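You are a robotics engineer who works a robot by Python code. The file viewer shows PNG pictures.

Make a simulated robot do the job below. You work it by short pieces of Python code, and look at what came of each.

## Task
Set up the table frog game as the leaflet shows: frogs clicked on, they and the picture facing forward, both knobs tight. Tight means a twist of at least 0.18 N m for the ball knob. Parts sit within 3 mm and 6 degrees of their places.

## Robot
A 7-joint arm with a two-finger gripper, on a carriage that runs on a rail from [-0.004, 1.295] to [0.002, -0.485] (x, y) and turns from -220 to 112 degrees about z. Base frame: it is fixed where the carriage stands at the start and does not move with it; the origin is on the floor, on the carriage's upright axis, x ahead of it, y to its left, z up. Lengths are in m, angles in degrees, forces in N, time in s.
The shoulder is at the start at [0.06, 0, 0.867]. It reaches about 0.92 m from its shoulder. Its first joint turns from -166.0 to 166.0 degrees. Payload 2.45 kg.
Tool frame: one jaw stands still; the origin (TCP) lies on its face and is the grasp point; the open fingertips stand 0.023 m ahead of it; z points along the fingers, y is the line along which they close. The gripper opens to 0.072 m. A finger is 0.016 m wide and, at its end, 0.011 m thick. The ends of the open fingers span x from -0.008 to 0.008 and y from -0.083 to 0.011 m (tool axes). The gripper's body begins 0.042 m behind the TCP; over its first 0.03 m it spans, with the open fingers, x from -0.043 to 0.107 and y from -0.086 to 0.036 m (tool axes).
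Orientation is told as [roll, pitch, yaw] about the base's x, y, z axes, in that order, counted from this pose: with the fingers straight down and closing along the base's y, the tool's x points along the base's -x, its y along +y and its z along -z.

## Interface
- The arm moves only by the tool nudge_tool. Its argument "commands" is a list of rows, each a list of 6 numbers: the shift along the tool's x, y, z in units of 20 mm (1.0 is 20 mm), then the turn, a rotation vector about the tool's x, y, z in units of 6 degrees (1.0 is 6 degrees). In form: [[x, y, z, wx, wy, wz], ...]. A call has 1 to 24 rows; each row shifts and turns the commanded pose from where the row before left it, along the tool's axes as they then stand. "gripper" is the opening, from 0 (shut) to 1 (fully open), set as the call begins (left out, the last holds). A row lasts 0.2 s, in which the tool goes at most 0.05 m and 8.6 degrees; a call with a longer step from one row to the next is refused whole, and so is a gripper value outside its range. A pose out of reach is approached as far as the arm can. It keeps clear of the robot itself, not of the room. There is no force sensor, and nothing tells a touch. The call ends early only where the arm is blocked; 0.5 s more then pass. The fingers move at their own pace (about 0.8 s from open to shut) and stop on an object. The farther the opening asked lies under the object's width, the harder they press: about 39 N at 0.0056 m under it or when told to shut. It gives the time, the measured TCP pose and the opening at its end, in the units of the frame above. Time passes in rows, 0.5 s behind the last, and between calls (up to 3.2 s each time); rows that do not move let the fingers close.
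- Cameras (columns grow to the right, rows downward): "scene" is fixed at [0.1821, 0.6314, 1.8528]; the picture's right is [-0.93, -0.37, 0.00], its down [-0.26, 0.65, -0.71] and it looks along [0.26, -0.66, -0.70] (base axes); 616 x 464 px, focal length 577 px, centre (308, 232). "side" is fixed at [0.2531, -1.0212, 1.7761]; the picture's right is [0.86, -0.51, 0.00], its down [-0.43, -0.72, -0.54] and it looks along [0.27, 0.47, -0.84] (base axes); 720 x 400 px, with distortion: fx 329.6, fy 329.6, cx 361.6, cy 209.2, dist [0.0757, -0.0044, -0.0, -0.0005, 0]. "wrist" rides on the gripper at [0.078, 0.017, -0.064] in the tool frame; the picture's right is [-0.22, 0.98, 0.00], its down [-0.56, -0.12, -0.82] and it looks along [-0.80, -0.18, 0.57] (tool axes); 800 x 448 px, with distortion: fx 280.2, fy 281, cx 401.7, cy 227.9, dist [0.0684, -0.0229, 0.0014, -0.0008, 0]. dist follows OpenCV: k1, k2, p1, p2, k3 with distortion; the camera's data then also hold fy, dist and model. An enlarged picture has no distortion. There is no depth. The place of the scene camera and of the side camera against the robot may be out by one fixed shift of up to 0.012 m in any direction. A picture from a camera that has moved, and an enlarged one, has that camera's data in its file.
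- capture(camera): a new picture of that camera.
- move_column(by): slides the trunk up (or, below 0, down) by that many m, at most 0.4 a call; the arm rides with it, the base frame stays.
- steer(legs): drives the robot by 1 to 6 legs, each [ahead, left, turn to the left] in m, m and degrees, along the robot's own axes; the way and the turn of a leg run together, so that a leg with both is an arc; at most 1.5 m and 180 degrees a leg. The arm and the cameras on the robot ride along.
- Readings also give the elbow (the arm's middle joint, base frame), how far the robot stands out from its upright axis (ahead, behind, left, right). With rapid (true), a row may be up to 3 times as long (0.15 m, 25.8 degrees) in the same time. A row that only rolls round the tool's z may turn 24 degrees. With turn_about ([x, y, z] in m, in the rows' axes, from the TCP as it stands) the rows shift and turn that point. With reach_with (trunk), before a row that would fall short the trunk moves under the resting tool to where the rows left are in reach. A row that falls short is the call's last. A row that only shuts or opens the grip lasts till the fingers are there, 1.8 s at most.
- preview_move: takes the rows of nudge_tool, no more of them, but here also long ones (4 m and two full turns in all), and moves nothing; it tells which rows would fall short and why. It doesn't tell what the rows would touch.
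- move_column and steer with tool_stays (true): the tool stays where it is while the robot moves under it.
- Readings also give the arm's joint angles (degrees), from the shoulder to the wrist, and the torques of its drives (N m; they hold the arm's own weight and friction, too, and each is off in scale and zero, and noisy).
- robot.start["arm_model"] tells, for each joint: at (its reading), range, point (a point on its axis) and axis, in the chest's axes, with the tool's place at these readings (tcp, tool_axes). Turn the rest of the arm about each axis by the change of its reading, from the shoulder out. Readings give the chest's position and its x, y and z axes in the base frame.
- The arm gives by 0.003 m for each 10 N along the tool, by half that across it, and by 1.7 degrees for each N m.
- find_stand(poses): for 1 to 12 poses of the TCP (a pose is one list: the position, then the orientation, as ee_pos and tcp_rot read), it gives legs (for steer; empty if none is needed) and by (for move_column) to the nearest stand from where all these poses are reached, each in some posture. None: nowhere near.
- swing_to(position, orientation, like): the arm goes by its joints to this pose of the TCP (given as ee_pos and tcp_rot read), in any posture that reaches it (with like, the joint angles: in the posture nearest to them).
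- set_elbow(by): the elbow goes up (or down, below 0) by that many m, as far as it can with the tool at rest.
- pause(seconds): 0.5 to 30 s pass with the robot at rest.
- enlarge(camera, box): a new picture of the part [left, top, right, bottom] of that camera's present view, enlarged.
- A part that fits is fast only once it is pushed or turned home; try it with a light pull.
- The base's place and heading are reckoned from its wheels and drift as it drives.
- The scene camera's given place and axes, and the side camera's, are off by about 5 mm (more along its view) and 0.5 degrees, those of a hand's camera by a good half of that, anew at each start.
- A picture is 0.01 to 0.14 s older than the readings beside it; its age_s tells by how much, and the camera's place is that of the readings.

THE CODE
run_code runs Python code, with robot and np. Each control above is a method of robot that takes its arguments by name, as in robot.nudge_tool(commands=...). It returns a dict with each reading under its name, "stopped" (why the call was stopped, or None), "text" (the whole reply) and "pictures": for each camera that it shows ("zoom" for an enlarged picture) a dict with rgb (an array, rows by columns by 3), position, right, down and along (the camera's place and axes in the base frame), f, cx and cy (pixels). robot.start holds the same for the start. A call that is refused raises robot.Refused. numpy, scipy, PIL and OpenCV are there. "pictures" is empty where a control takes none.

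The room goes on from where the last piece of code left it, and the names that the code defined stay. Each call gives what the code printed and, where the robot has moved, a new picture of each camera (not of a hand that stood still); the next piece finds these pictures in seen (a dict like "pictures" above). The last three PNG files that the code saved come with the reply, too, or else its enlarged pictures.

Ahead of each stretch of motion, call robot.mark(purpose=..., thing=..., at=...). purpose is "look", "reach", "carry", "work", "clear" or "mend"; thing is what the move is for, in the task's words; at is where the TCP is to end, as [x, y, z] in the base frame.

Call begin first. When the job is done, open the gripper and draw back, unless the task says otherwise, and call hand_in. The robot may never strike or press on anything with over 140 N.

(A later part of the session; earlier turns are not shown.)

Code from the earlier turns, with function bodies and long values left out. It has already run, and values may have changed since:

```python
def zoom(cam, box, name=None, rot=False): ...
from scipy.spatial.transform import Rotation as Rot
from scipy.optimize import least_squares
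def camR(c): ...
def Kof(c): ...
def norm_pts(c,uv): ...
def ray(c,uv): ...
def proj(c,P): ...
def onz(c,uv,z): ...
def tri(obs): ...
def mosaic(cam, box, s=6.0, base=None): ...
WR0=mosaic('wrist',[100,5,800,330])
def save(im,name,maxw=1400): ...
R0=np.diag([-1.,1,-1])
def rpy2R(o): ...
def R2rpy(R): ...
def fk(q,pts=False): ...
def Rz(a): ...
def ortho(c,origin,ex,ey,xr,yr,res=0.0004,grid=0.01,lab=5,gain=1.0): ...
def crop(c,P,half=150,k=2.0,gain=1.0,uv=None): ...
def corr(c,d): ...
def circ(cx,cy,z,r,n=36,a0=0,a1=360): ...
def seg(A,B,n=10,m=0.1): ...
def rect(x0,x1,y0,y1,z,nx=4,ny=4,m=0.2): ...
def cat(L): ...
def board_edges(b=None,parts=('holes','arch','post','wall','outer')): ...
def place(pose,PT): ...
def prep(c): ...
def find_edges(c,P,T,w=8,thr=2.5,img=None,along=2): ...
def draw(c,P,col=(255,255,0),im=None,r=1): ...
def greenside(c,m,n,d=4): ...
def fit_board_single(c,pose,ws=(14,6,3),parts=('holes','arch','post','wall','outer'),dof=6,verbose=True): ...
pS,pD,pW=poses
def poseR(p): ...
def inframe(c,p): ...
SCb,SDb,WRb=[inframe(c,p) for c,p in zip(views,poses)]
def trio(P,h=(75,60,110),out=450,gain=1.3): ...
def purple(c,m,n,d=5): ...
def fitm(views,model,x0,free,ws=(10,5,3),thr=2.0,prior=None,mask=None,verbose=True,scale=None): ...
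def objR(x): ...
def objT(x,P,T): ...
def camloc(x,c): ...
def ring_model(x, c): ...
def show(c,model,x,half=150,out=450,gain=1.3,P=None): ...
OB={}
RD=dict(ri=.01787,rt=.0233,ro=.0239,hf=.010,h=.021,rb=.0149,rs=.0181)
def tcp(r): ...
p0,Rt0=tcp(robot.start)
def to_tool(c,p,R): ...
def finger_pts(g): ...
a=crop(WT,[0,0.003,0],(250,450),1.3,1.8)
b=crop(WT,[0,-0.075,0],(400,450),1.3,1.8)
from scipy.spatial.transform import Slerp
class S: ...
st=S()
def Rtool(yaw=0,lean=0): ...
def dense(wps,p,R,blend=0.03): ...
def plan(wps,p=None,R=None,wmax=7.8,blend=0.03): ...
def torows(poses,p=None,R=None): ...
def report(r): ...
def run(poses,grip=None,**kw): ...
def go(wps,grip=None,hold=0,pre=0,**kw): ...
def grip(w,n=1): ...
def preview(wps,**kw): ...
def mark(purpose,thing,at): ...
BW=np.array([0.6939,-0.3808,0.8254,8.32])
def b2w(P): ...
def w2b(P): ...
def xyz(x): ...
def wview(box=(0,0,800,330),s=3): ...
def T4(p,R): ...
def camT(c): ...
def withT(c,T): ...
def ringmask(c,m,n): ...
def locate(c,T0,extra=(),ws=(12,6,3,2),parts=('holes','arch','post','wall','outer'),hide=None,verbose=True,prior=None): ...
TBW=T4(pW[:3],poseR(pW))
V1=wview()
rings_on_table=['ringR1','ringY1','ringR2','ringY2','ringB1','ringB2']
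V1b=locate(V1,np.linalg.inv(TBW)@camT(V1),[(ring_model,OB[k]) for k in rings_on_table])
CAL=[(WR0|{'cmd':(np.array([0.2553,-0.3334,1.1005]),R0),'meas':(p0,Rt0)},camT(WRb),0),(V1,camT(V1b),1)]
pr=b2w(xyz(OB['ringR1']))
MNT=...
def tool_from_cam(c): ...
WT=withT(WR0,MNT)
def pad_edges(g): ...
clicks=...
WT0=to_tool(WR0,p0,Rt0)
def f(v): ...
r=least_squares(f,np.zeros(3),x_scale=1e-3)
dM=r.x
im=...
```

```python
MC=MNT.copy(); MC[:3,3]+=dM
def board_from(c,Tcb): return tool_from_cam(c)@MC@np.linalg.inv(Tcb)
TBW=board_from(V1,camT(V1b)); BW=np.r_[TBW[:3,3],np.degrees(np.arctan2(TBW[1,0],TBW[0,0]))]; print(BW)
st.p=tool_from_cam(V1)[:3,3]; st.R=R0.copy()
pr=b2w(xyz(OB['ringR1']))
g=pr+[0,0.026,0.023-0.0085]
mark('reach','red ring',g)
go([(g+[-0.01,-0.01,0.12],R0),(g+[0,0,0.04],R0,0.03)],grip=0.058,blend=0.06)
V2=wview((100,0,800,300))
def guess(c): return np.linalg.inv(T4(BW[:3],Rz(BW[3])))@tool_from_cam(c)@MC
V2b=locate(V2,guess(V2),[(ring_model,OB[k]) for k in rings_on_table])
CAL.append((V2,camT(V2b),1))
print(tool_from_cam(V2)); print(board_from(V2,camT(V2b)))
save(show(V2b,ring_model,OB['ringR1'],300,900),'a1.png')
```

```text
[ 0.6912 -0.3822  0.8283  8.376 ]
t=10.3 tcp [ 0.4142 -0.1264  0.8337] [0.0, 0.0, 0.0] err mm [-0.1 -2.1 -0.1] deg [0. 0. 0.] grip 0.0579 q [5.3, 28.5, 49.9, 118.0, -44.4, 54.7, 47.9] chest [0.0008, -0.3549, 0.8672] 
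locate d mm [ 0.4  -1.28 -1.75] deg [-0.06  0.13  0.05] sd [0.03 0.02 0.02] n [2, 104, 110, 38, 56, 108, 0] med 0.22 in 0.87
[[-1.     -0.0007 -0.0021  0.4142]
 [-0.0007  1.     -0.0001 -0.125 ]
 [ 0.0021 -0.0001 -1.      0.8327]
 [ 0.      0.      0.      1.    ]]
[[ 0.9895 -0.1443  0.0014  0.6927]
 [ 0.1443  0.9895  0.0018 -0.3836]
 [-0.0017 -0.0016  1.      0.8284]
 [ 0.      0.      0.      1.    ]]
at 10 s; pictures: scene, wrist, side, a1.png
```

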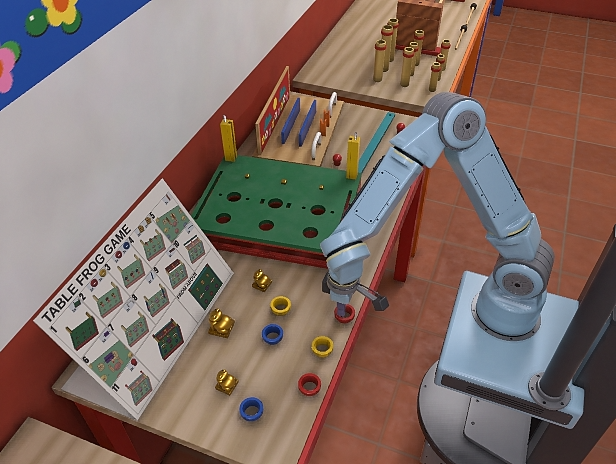

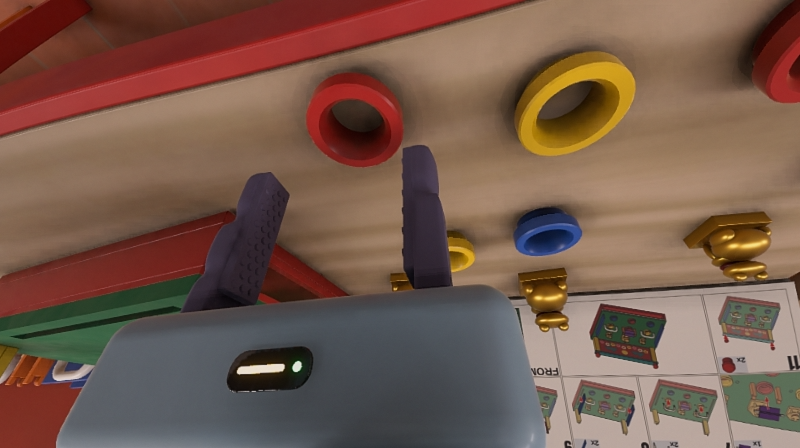

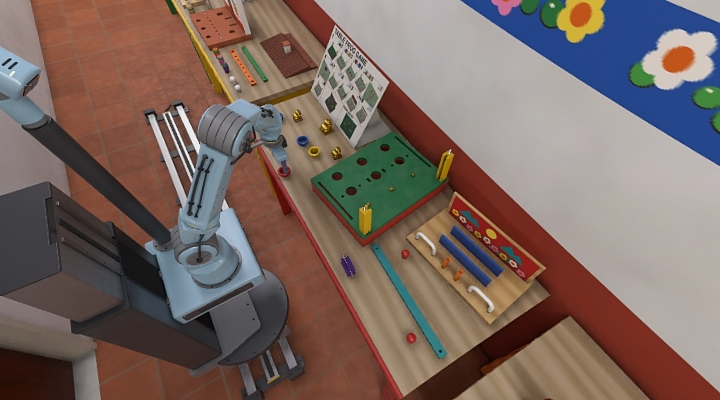

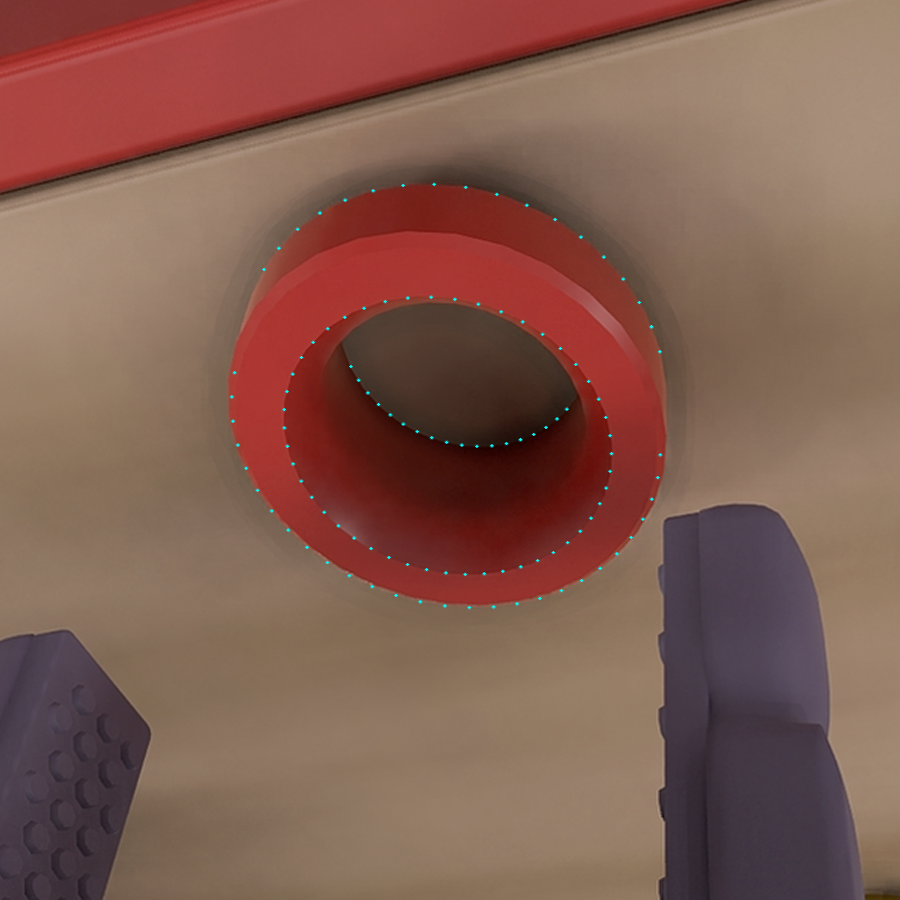

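```python
def toolb(cb): return camT(cb)@np.linalg.inv(MC)
def local_map(cb):
    """transform from board frame to commanded frame, valid near this view"""
    return T4(*cb['cmd'])@np.linalg.inv(toolb(cb))
def tw(M,p,R=None):
    return (M[:3,:3]@np.asarray(p,float)+M[:3,3], None if R is None else M[:3,:3]@R)
M=local_map(V2b); print(M)
c0=tw(M,xyz(OB['ringR1']))[0]; print(c0)
g=c0+[0,0.0255,0.023-0.0085]
mark('reach','red ring',g)
go([(g,R0,0.016)])
grip(0.040)
V3=wview((230,60,530,260),4)
V3t=withT(V3,MC)
x=fitm([V3t],ring_model,dict(RD,x=0,y=-0.0235,z=0.0145,arx=180,ary=0),['x','y','z'],ws=(25,12,5,3))
save(show(V3t,ring_model,x,450,900),'a1.png')
```

```text
[[ 0.9896 -0.1436 -0.0007  0.6927]
 [ 0.1436  0.9896  0.0017 -0.3831]
 [ 0.0004 -0.0018  1.      0.83  ]
 [ 0.      0.      0.      1.    ]]
[ 0.4164 -0.1507  0.7805]
t=11.4 tcp [ 0.4151 -0.126   0.7955] [0.0, -0.1, 0.0] err mm [-1.3 -0.8  0.5] deg [ 0.  -0.1  0. ] grip 0.0579 q [2.1, 32.0, 45.7, 120.1, -47.3, 48.7, 53.4] chest [0.0008, -0.3548, 0.8672] 
t=12.6 tcp [ 0.4151 -0.126   0.7955] [0.0, -0.1, 0.0] err mm [-1.3 -0.8  0.5] deg [ 0.  -0.1  0. ] grip 0.0458 q [2.1, 32.0, 45.7, 120.1, -47.4, 48.8, 53.4] chest [0.0008, -0.3548, 0.8672] 
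x=-0.22(0.03) y=-24.20(0.02) z=15.33(0.04) | n [103] med 0.35 in 0.82
at 13 s; pictures: scene, wrist, side, a1.png
```

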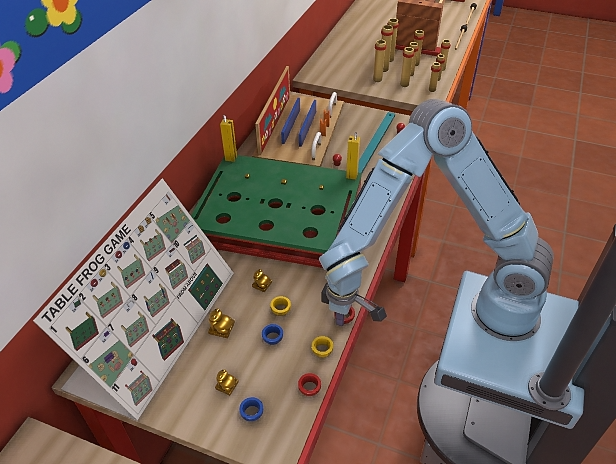

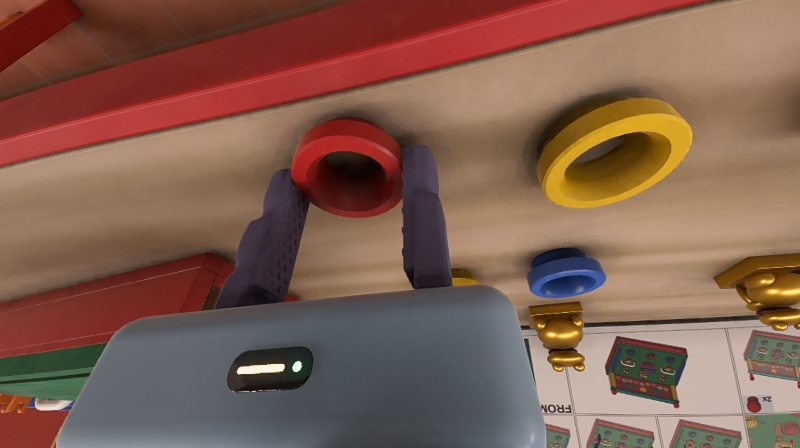

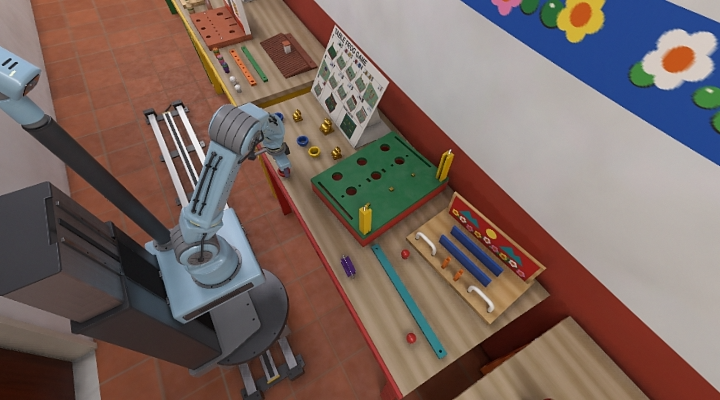

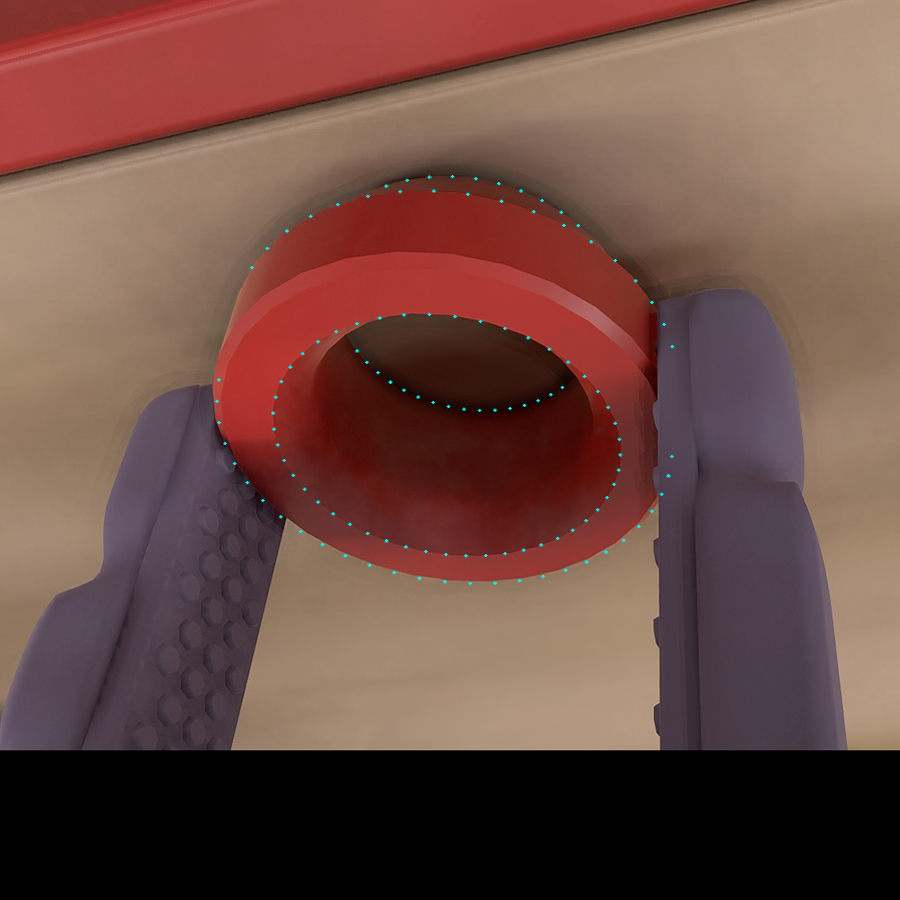

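```python
BW=np.array([0.6927,-0.3832,0.830,8.3])
held=x
def target_tcp(Pw,R,off): return np.asarray(Pw)-R@np.asarray(off)
t=target_tcp(b2w([0,0,0.010]),R0,xyz(held))
mark('carry','red ring',t)
r=robot.move_column(by=0.15); st.p=st.p+[0,0,0.15]; report(r)
go([(t+[0,0,0.045],R0),(t+[0,0,0.020],R0,0.02)],blend=0.04)
V4=wview((100,0,800,300))
V4b=locate(V4,guess(V4)); CAL.append((V4,camT(V4b),1))
print(tool_from_cam(V4)); print(board_from(V4,camT(V4b)))
V4t=withT(V4,MC)
x=fitm([V4t],ring_model,held,['x','y','z','arx','ary','rt'],ws=(8,5,3))
save(draw(V4b,board_edges()[0]),'a1.png')
```

```text
t=14.7 tcp [ 0.4164 -0.1261  0.9437] [0.0, 0.0, 0.0] err mm [ 0.  -0.9 -1.3] deg [0. 0. 0.] grip 0.0458 q [2.9, 32.4, 46.9, 120.0, -48.4, 49.3, 54.0] chest [0.0006, -0.3546, 1.0164] 
t=17.3 tcp [ 0.693  -0.3587  0.8743] [0.0, 0.0, 0.0] err mm [ 0.5  0.3 -1. ] deg [0. 0. 0.] grip 0.0458 q [18.8, 59.3, 36.2, 73.3, -55.5, 69.2, 3.6] chest [0.0005, -0.3558, 1.0172] 
locate d mm [ 1.97  1.92 -1.33] deg [-0.09  0.    0.13] sd [0.03 0.03 0.02] n [198] med 0.20 in 0.88
[[-1.     -0.0015 -0.0032  0.6929]
 [-0.0015  1.      0.0002 -0.3598]
 [ 0.0032  0.0002 -1.      0.8737]
 [ 0.      0.      0.      1.    ]]
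[[ 0.9893 -0.1456  0.0019  0.6921]
 [ 0.1456  0.9893  0.0015 -0.3852]
 [-0.0021 -0.0012  1.      0.8276]
 [ 0.      0.      0.      1.    ]]
x=-0.17(0.12) y=-24.14(0.06) z=15.24(0.13) arx=180.06(0.28) ary=0.17(296.64) rt=22.84(0.02) | n [105] med 0.17 in 0.96
at 17 s; pictures: scene, wrist, side, a1.png
```

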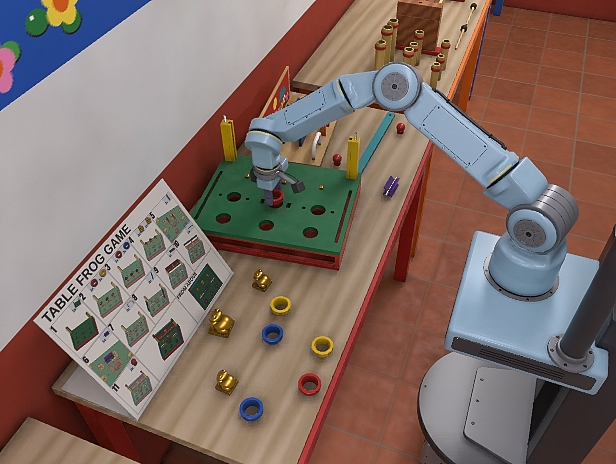

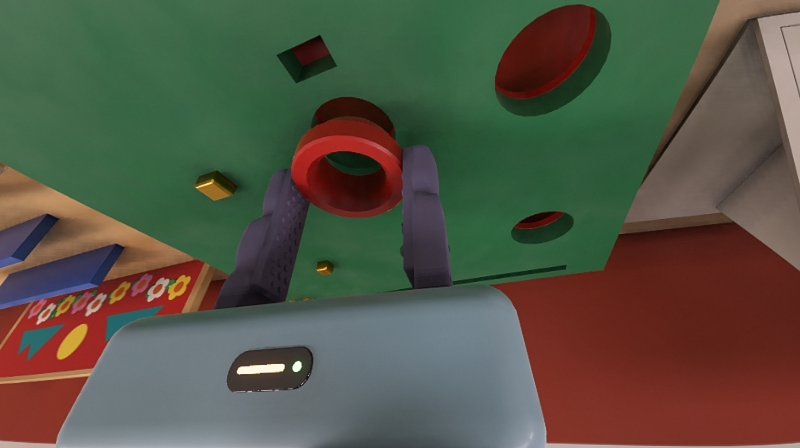

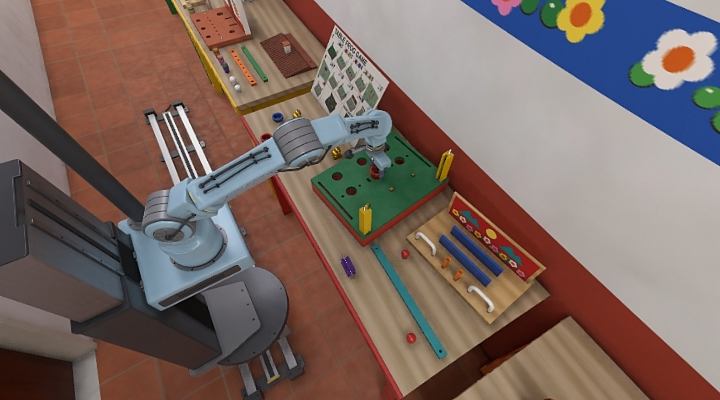

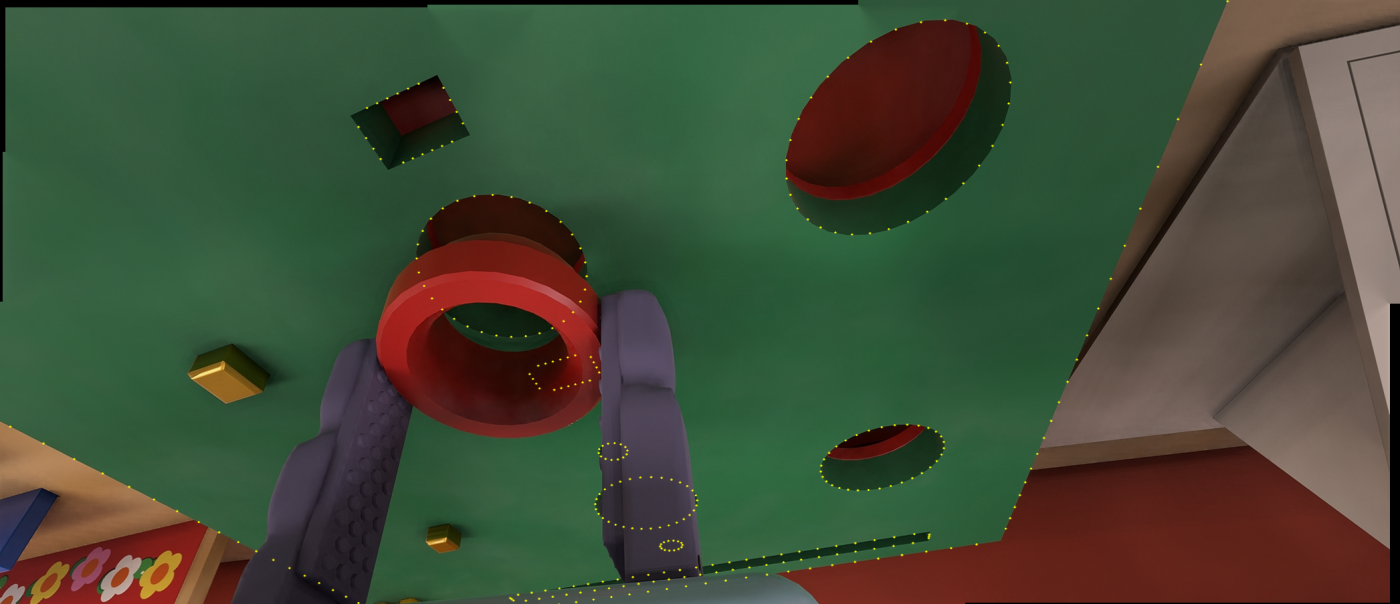

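```python
def objR(x): return x.get('Rb',np.eye(3))@Rot.from_rotvec(np.radians([x.get('arx',0),x.get('ary',0),0])).as_matrix()@Rz(x.get('a',0))
RD['rt']=0.02284
for k in OB: OB[k].update(RD)
held=dict(x,arx=0,ary=0,Rb=R0.T)
def held_in_board(cb,h):
    T=toolb(cb)@T4(xyz(h),objR(h)); return T
print(held_in_board(V4b,held)[:3,3]*1000)
M=local_map(V4b)
t=target_tcp(tw(M,[0,0,0.010])[0],R0,xyz(held)); print(t-st.p)
mark('carry','red ring',t)
go([(t+[0,0,0.013],R0,0.008),(t+[0,0,-0.001],R0,0.006)],blend=0.002)
V5=wview((130,0,650,300))
V5b=locate(V5,guess(V5)); x=fitm([withT(V5,MC)],ring_model,held,['x','y','z','arx','ary'],ws=(8,5,3))
print(held_in_board(V5b,x)[:3,3]*1000)
save(draw(V5b,board_edges()[0]),'a1.png',900)
```

```text
[ 1.1034  1.0815 30.8328]
[-0.0009 -0.0013 -0.0208]
t=18.4 tcp [ 0.6916 -0.3609  0.8546] [-0.1, -0.1, 0.0] err mm [ 0.  -0.6  1.1] deg [ 0.1 -0.1  0. ] grip 0.0458 q [18.7, 60.9, 35.4, 73.8, -55.6, 66.7, 4.9] chest [0.0002, -0.3557, 1.0173] 
locate d mm [ 1.03  0.45 -0.29] deg [-0.02  0.03  0.1 ] sd [0.02 0.02 0.01] n [139] med 0.18 in 0.90
x=-0.26(0.03) y=-24.19(0.02) z=15.32(0.03) arx=-0.06(0.04) ary=-0.02(0.04) | n [97] med 0.16 in 0.95
[ 0.3274 -0.318  10.1074]
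at 18 s; pictures: scene, wrist, side, a1.png
```

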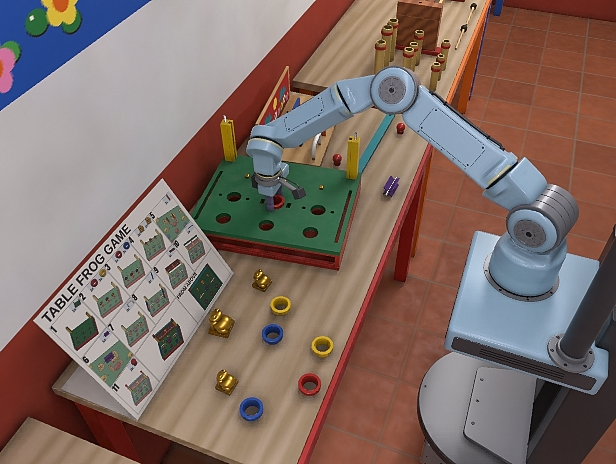

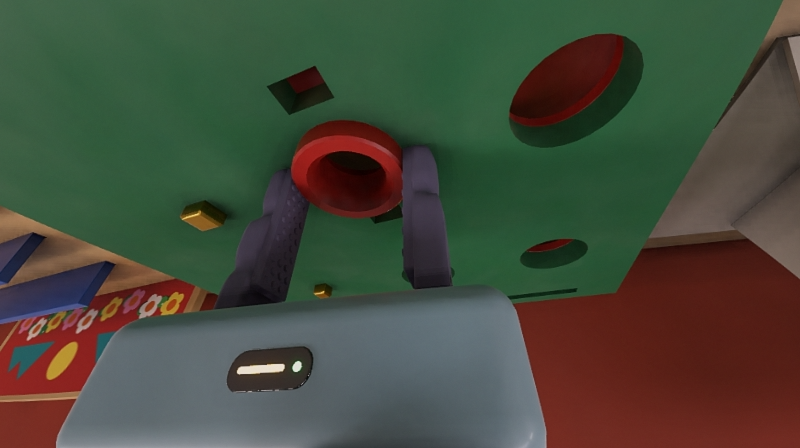

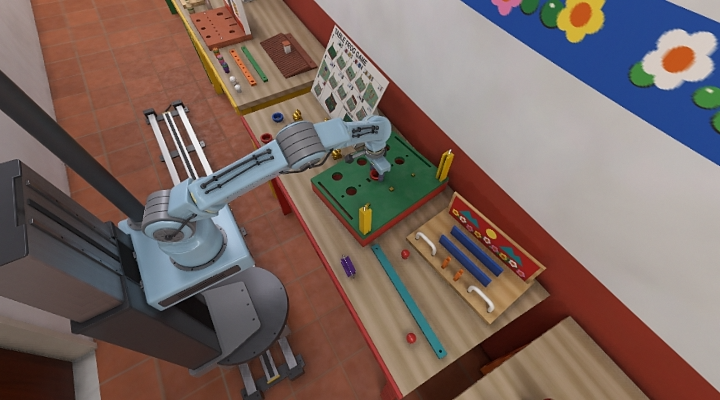

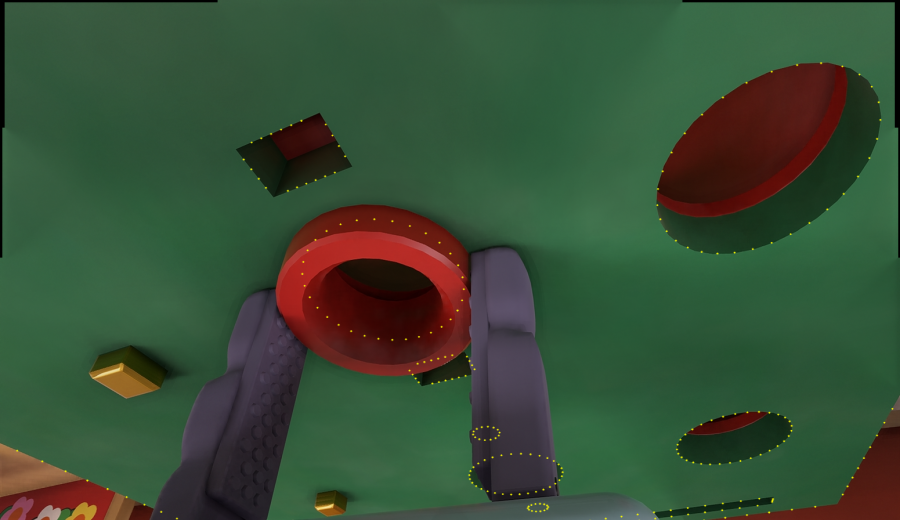

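```python
rings_on_table.remove('ringR1'); placed={}
placed['ringR1']=dict(RD,x=0,y=0,z=0.010)
def statics(): return [(ring_model,OB[k]) for k in rings_on_table]+[(ring_model,v) for k,v in placed.items() if k.startswith('ring')]
def ring_off(lean): return np.array([-0.001*lean/15,-0.0255,0.0148+0.0012*lean/15])
def leave_and_hover(k,lean,thing,via=()):
    R=Rtool(0,lean); g=target_tcp(b2w(xyz(OB[k])),R,ring_off(lean))
    mark('clear','ring',st.p+[0,0,0.04]); grip(0.058)
    mark('reach',thing,g)
    z=0.895
    go([(st.p+[0,0.002,0.012],None,0.012,0.004),(np.r_[st.p[:2]+[0,0.002],z],None)]+[(np.r_[v,z],R) for v in via]+[(np.r_[g[:2],z],R),(g+[0,0,0.032],R,0.03)],blend=0.03)
    c=wview((130,0,670,270)); x0=OB[k]
    cb=withT(c,guess(c)); x=fitm([cb],ring_model,x0,['x','y','z'],ws=(25,10,5,3))
    save(show(cb,ring_model,x,300,600),'a1.png')
    return c,cb,x
c,cb,x=leave_and_hover('ringY2',15,'yellow ring')
print(xyz(x)-xyz(OB['ringY2']))
```

```text
t=19.0 tcp [ 0.6915 -0.3606  0.8543] [0.0, -0.1, 0.0] err mm [-0.1 -0.3  0.8] deg [ 0.  -0.1  0. ] grip 0.0578 q [18.6, 60.9, 35.4, 73.8, -55.5, 66.6, 4.9] chest [0.0002, -0.3557, 1.0172] 
t=21.9 tcp [ 0.5563 -0.0923  0.8275] [0.0, -15.0, -0.1] err mm [-1.2 -0.9 -0.7] deg [0.  0.  0.1] grip 0.0578 q [-12.7, 50.5, 25.7, 102.4, -70.5, 35.2, 72.9] chest [0.0002, -0.3558, 1.0167] 
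x=-90.20(0.03) y=281.29(0.02) z=-49.92(0.03) | n [114] med 0.23 in 0.97
[ 0.     -0.001  -0.0009]
at 22 s; pictures: scene, wrist, side, a1.png
```

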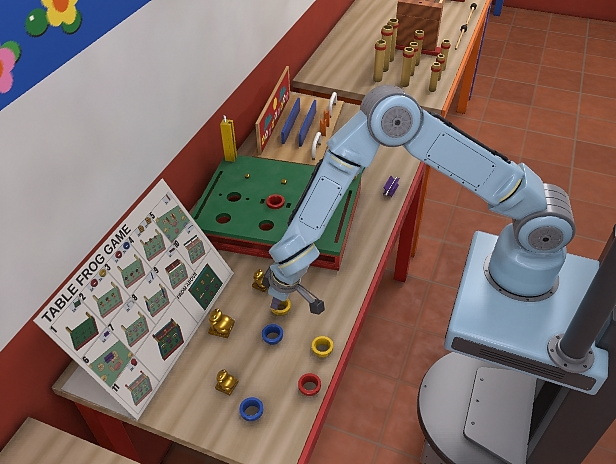

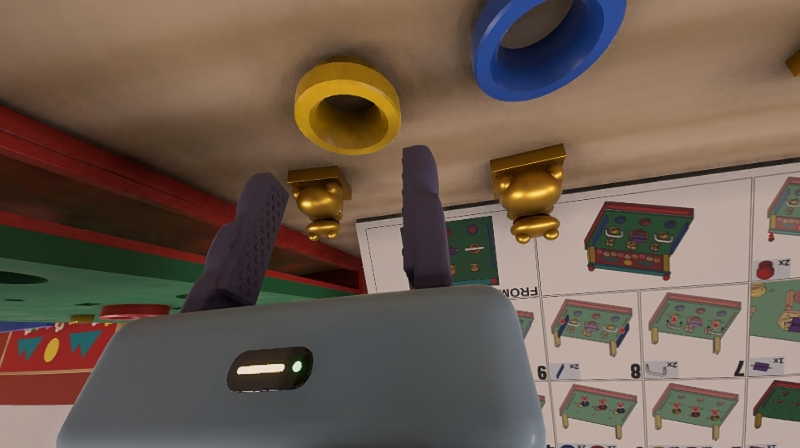

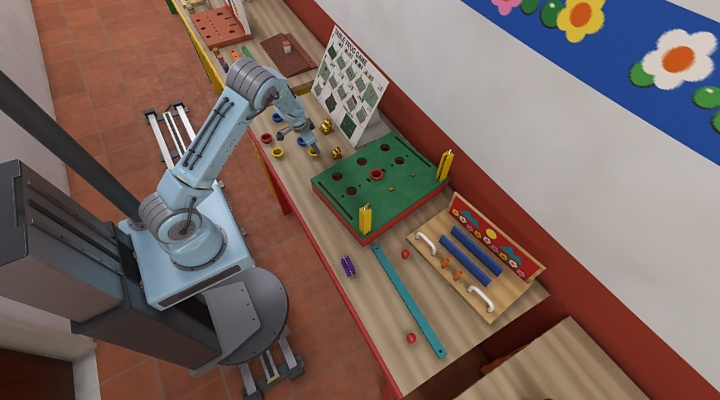

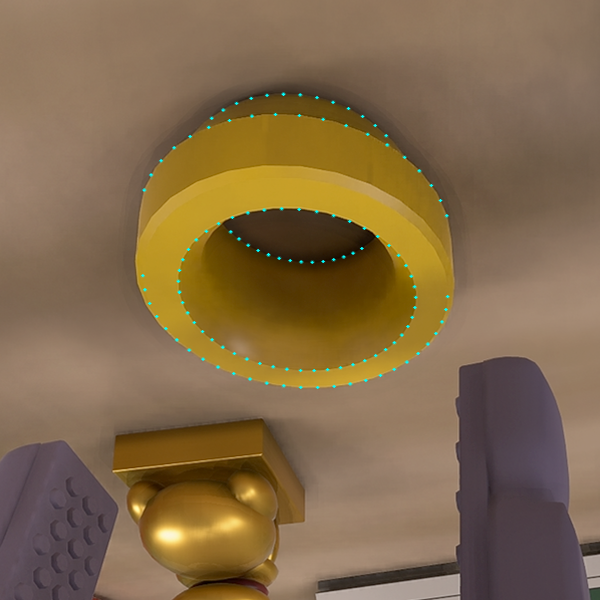

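```python
def pick_ring(cb,x,lean,thing):
    R=Rtool(0,lean); M=local_map(cb); g=target_tcp(tw(M,xyz(x))[0],R,ring_off(lean))
    mark('reach',thing,g); go([(g,R,0.016)]); grip(0.040)
    c=wview((280,100,420,230),3); ct=withT(c,MC)
    o=ring_off(lean); h=fitm([ct],ring_model,dict(RD,x=o[0],y=-0.0242,z=o[2],Rb=R.T,arx=0,ary=0),['x','y','z'],ws=(15,8,4,3))
    return h
def carry_ring(h,hole,lean,thing,via=()):
    R=Rtool(0,lean); t=target_tcp(b2w([hole[0],hole[1],0.010]),R,xyz(h)); z=0.895
    mark('carry',thing,t)
    wps=[(np.r_[st.p[:2],z],None)]+[(np.r_[v,z],R) for v in via]+[(np.r_[t[:2],z],R),(t+[0,0,0.020],R,0.02)]
    r=preview(wps,blend=0.025)
    if 'every row' not in r['text']: raise RuntimeError('reach')
    go(wps,blend=0.025)
    c=wview((60,0,740,290)); cb=locate(c,guess(c),[(ring_model,v) for k,v in placed.items() if k.startswith('ring')]); CAL.append((c,camT(cb),1))
    h=fitm([withT(c,MC)],ring_model,h,['x','y','z','arx','ary'],ws=(8,5,3))
    T=held_in_board(cb,h); print('ring in board',T[:3,3]*1000,'axis',T[:3,2])
    save(draw(cb,board_edges()[0]),'a1.png',1000)
    return cb,h
held=pick_ring(cb,x,15,'yellow ring'); rings_on_table.remove('ringY2')
cb,held=carry_ring(held,(0.115,0),15,'yellow ring')
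```

```text
t=22.6 tcp [ 0.557  -0.0909  0.7945] [0.0, -14.9, -0.2] err mm [-1.3  0.5 -1.8] deg [0.1 0.1 0.2] grip 0.0578 q [-13.9, 53.9, 23.9, 101.8, -74.6, 32.8, 78.3] chest [0.0004, -0.3557, 1.0171] 
t=23.9 tcp [ 0.557  -0.0911  0.7949] [0.0, -14.9, -0.2] err mm [-1.3  0.3 -1.4] deg [0.1 0.1 0.2] grip 0.0455 q [-13.9, 53.9, 23.9, 101.8, -74.6, 32.8, 78.3] chest [0.0004, -0.3557, 1.0171] 
x=-1.73(0.03) y=-24.07(0.02) z=16.34(0.04) | n [107] med 0.28 in 0.96
13 rows: every row is in reach
t=27.0 tcp [ 0.8019 -0.343   0.8739] [0.0, -15.0, -0.2] err mm [ 1.3 -0.5 -1.4] deg [0.1 0.  0.2] grip 0.0455 q [11.7, 68.7, 35.3, 50.2, -57.9, 64.6, 1.7] chest [-0.0001, -0.3546, 1.0162] 
locate d mm [ 1.51  0.74 -2.09] deg [0.02 0.19 0.09] sd [0.03 0.03 0.02] n [122, 0] med 0.20 in 0.88
x=-1.66(0.02) y=-23.99(0.02) z=16.25(0.03) arx=-0.21(0.04) ary=0.09(0.03) | n [109] med 0.16 in 0.97
ring in board [115.9836   1.3652  30.7901] axis [ 0.0023 -0.0006  1.    ]
at 27 s; pictures: scene, wrist, side, a1.png
```

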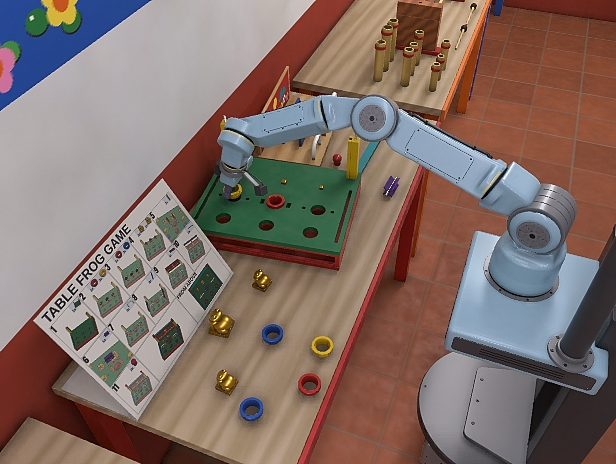

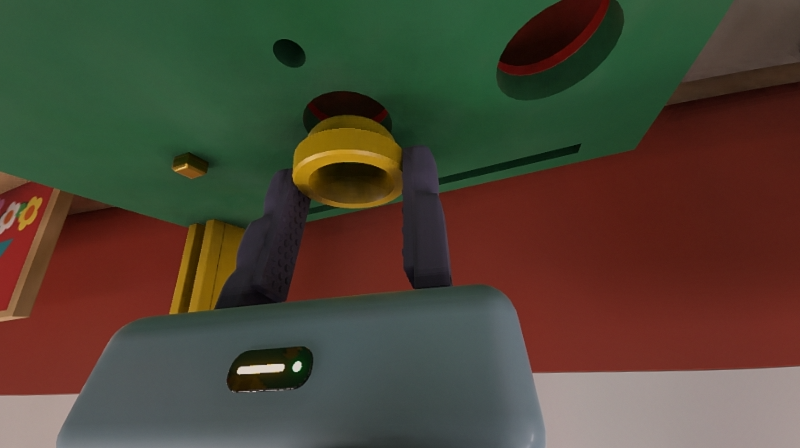

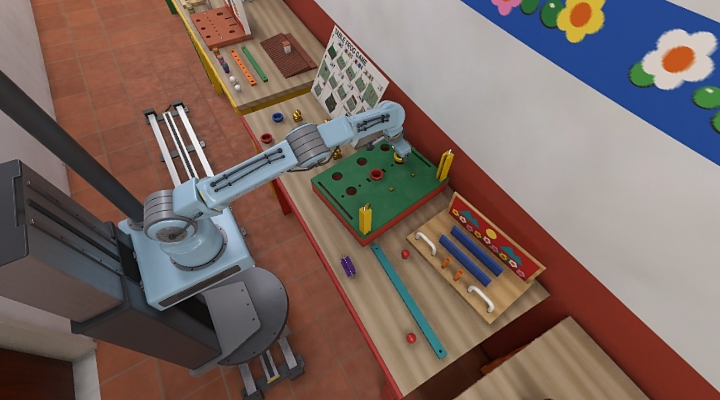

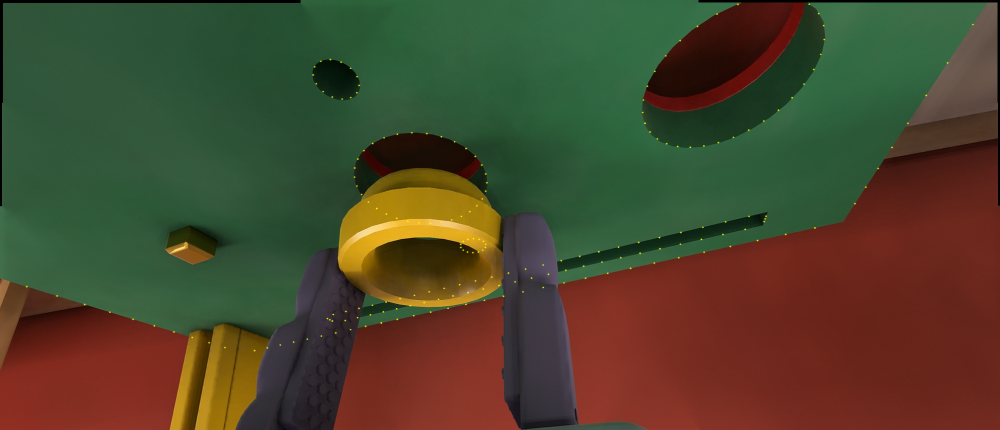

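```python
def seat_ring(cb,h,hole,lean,thing,key):
    R=Rtool(0,lean); M=local_map(cb); t=target_tcp(tw(M,[hole[0],hole[1],0.010])[0],R,xyz(h))
    mark('carry',thing,t)
    go([(t+[0,0,0.013],R,0.008),(t+[0,0,-0.0012],R,0.006)],blend=0.002)
    c=wview((60,0,740,290)); cb=locate(c,guess(c)); h=fitm([withT(c,MC)],ring_model,h,['x','y','z','arx','ary'],ws=(8,5,3))
    T=held_in_board(cb,h); print('seated?',T[:3,3]*1000,'axis',T[:3,2])
    save(draw(cb,board_edges()[0]),'a2.png',700)
    assert np.linalg.norm(T[:3,3]-[hole[0],hole[1],0.010])<0.0012, 'not seated'
    placed[key]=dict(RD,x=hole[0],y=hole[1],z=0.010)
seat_ring(cb,held,(0.115,0),15,'yellow ring','ringY2')
c,cb,x=leave_and_hover('ringY1',0,'yellow ring',via=[(0.64,-0.26)])
print(xyz(x)-xyz(OB['ringY1']))
```

```text
t=28.2 tcp [ 0.8005 -0.3461  0.8555] [0.0, -15.0, -0.2] err mm [ 0.7 -2.   2.2] deg [0.1 0.  0.2] grip 0.0455 q [11.9, 70.0, 34.8, 51.1, -57.8, 62.1, 3.1] chest [-0.0003, -0.3545, 1.0163] 
locate d mm [ 2.08  1.   -0.1 ] deg [0.03 0.06 0.24] sd [0.02 0.02 0.02] n [125] med 0.14 in 0.94
x=-1.69(0.03) y=-24.00(0.02) z=16.28(0.04) arx=-0.22(0.04) ary=0.06(0.04) | n [91] med 0.16 in 0.98
seated? [114.5566  -0.2342  10.6992] axis [0.     0.0012 1.    ]
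t=28.8 tcp [ 0.8004 -0.3461  0.8555] [0.0, -15.1, -0.2] err mm [ 0.6 -2.   2.2] deg [ 0.1 -0.1  0.2] grip 0.0575 q [11.9, 69.9, 34.8, 51.3, -57.8, 61.9, 3.3] chest [-0.0002, -0.3545, 1.0162] 
t=32.6 tcp [ 0.4325 -0.0236  0.8268] [-0.1, 0.2, 0.3] err mm [ 0.9 -1.7 -1. ] deg [ 0.1  0.2 -0.3] grip 0.0575 q [-17.3, 50.9, 35.3, 107.2, -58.6, 44.0, 70.4] chest [0.0016, -0.355, 1.0177] 
x=-210.23(0.03) y=369.99(0.02) z=-50.19(0.04) | n [101] med 0.23 in 0.91
[-0.0003  0.     -0.0012]
at 33 s; pictures: scene, wrist, side, a2.png, a1.png
```

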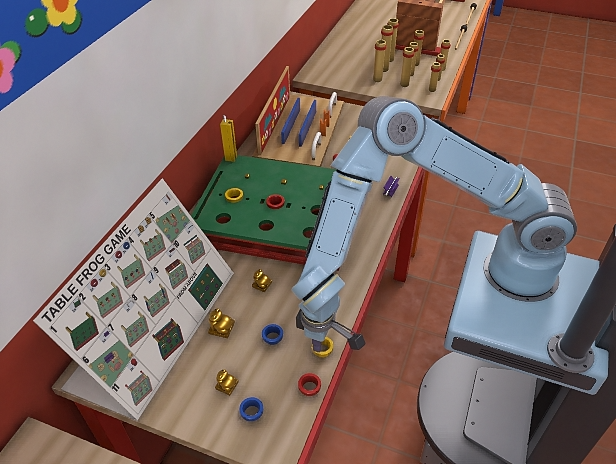

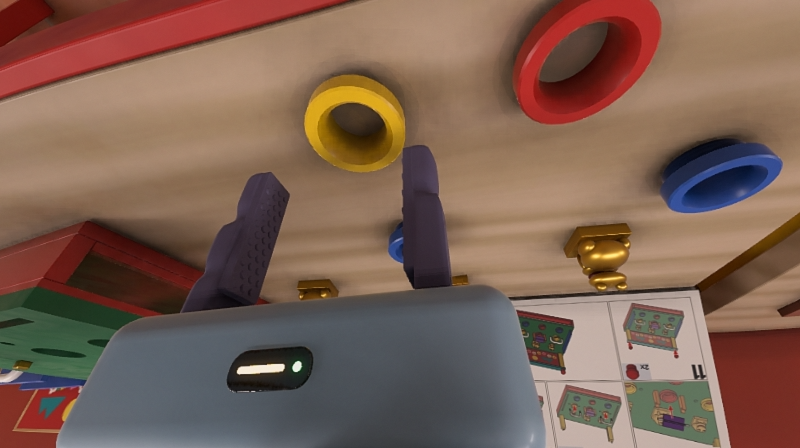

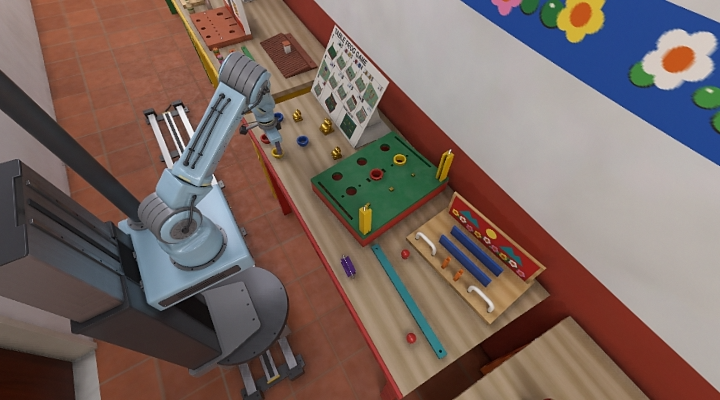

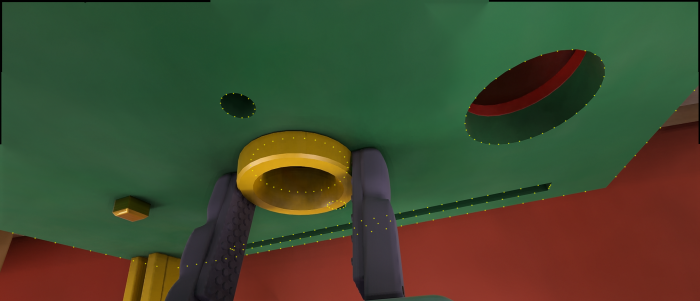

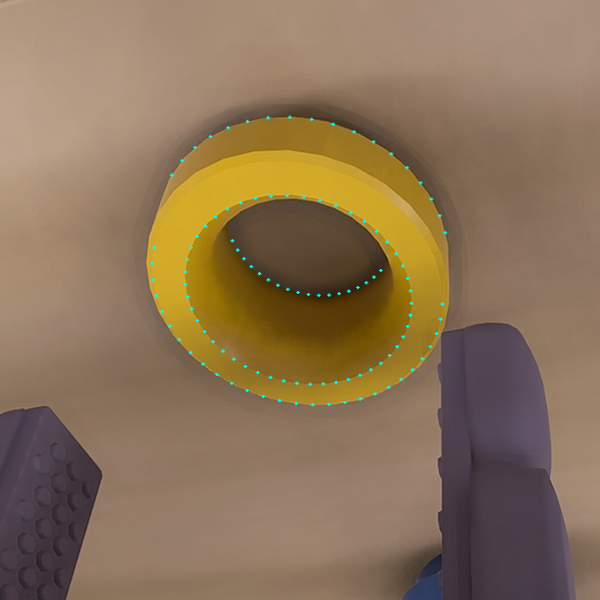

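```python
def ring_off(lean): return np.array([-0.001*lean/15,-0.026,0.0152+0.002*lean/15])
held=pick_ring(cb,x,0,'yellow ring'); rings_on_table.remove('ringY1')
cb,held=carry_ring(held,(-0.115,0),0,'yellow ring')
```

```text
t=33.5 tcp [ 0.4307 -0.0217  0.7953] [-0.1, 0.2, 0.3] err mm [-0.8 -0.8 -0.9] deg [ 0.1  0.2 -0.3] grip 0.0575 q [-19.2, 53.9, 32.4, 106.8, -60.2, 40.4, 73.4] chest [0.0014, -0.3551, 1.0177] 
t=34.8 tcp [ 0.4317 -0.0209  0.795 ] [-0.1, 0.2, 0.3] err mm [ 0.2 -0.  -1.2] deg [ 0.1  0.2 -0.3] grip 0.0463 q [-19.3, 54.0, 32.4, 106.9, -60.3, 40.3, 73.5] chest [0.0015, -0.355, 1.0177] 
x=-0.22(0.02) y=-24.37(0.02) z=15.20(0.03) | n [111] med 0.22 in 0.97
14 rows: every row is in reach
t=38.0 tcp [ 0.5792 -0.3764  0.8743] [-0.1, 0.1, 0.3] err mm [ 0.5 -1.  -0.9] deg [ 0.1  0.1 -0.3] grip 0.0463 q [27.9, 47.7, 38.1, 102.6, -54.6, 51.9, 17.8] chest [0.0018, -0.355, 1.0176] 
locate d mm [ 1.1   1.54 -0.15] deg [-0.07 -0.02  0.08] sd [0.03 0.04 0.01] n [168, 14, 3] med 0.23 in 0.80
x=-0.17(0.02) y=-24.35(0.02) z=15.14(0.03) arx=0.15(0.04) ary=-0.16(0.03) | n [106] med 0.20 in 0.95
ring in board [-113.6919   -0.101    31.3945] axis [-0.0031 -0.0005  1.    ]
at 38 s; pictures: scene, wrist, side, a1.png
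```

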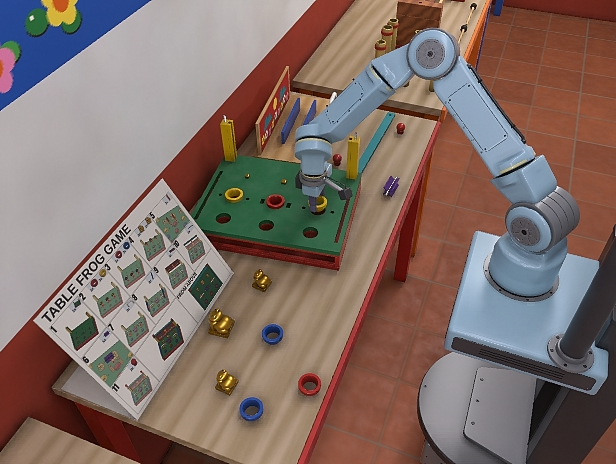

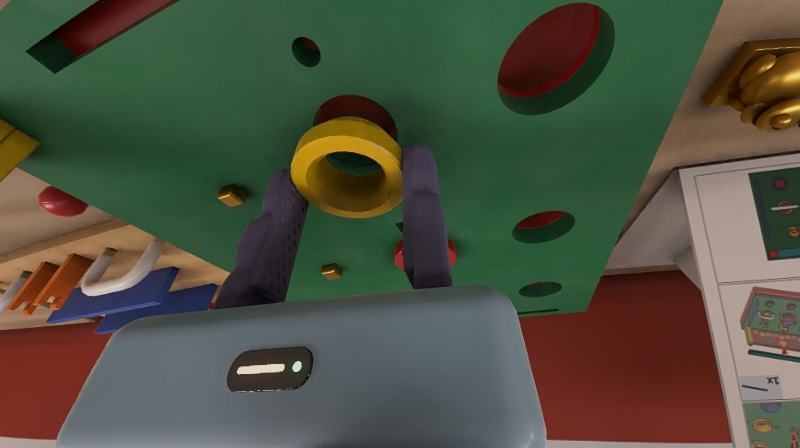

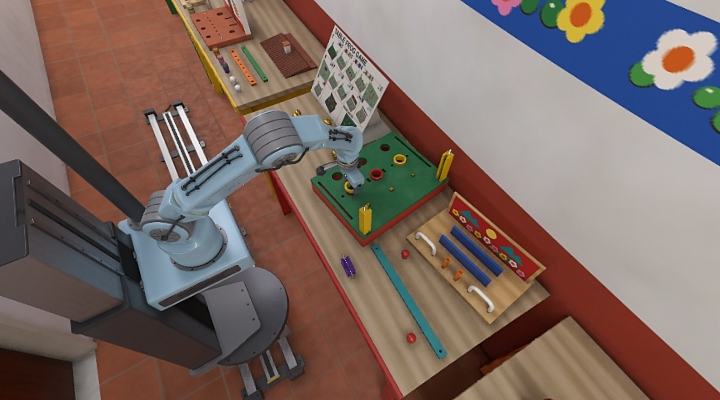

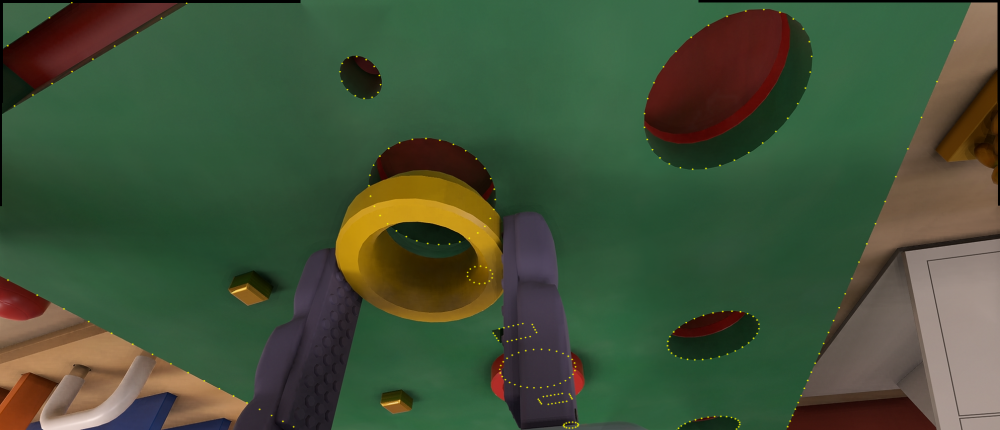

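```python
seat_ring(cb,held,(-0.115,0),0,'yellow ring','ringY1')
c,cb,x=leave_and_hover('ringR2',0,'red ring')
print(xyz(x)-xyz(OB['ringR2']))
```

```text
t=39.4 tcp [ 0.577  -0.3755  0.8537] [-0.2, 0.2, 0.3] err mm [-0.4 -0.   1.1] deg [ 0.2  0.2 -0.3] grip 0.0463 q [26.8, 49.5, 36.4, 103.1, -55.6, 49.2, 20.1] chest [0.0015, -0.3549, 1.0177] 
locate d mm [1.18 1.73 0.68] deg [-0.08  0.    0.13] sd [0.02 0.03 0.01] n [128] med 0.19 in 0.88
x=-0.19(0.03) y=-24.35(0.02) z=15.14(0.03) arx=0.18(0.04) ary=-0.05(0.04) | n [97] med 0.20 in 0.96
seated? [-115.162     0.4516   10.2281] axis [-0.001   0.0001  1.    ]
t=40.0 tcp [ 0.5769 -0.3754  0.8537] [-0.2, 0.1, 0.3] err mm [-0.5  0.1  1.1] deg [ 0.2  0.1 -0.3] grip 0.0582 q [26.8, 49.4, 36.3, 103.1, -55.5, 49.1, 20.2] chest [0.0015, -0.355, 1.0176] 
t=43.6 tcp [0.4249 0.0764 0.8279] [0.1, 0.2, 0.2] err mm [ 1.8  0.5 -0.2] deg [-0.1  0.2 -0.2] grip 0.0582 q [-27.2, 56.4, 36.3, 92.5, -57.3, 53.5, 68.1] chest [0.0016, -0.355, 1.0171] 
x=-202.94(0.02) y=466.78(0.02) z=-50.30(0.04) | n [99] med 0.18 in 0.93
[ 0.0013 -0.0007 -0.0012]
at 44 s; pictures: scene, wrist, side, a2.png, a1.png
```

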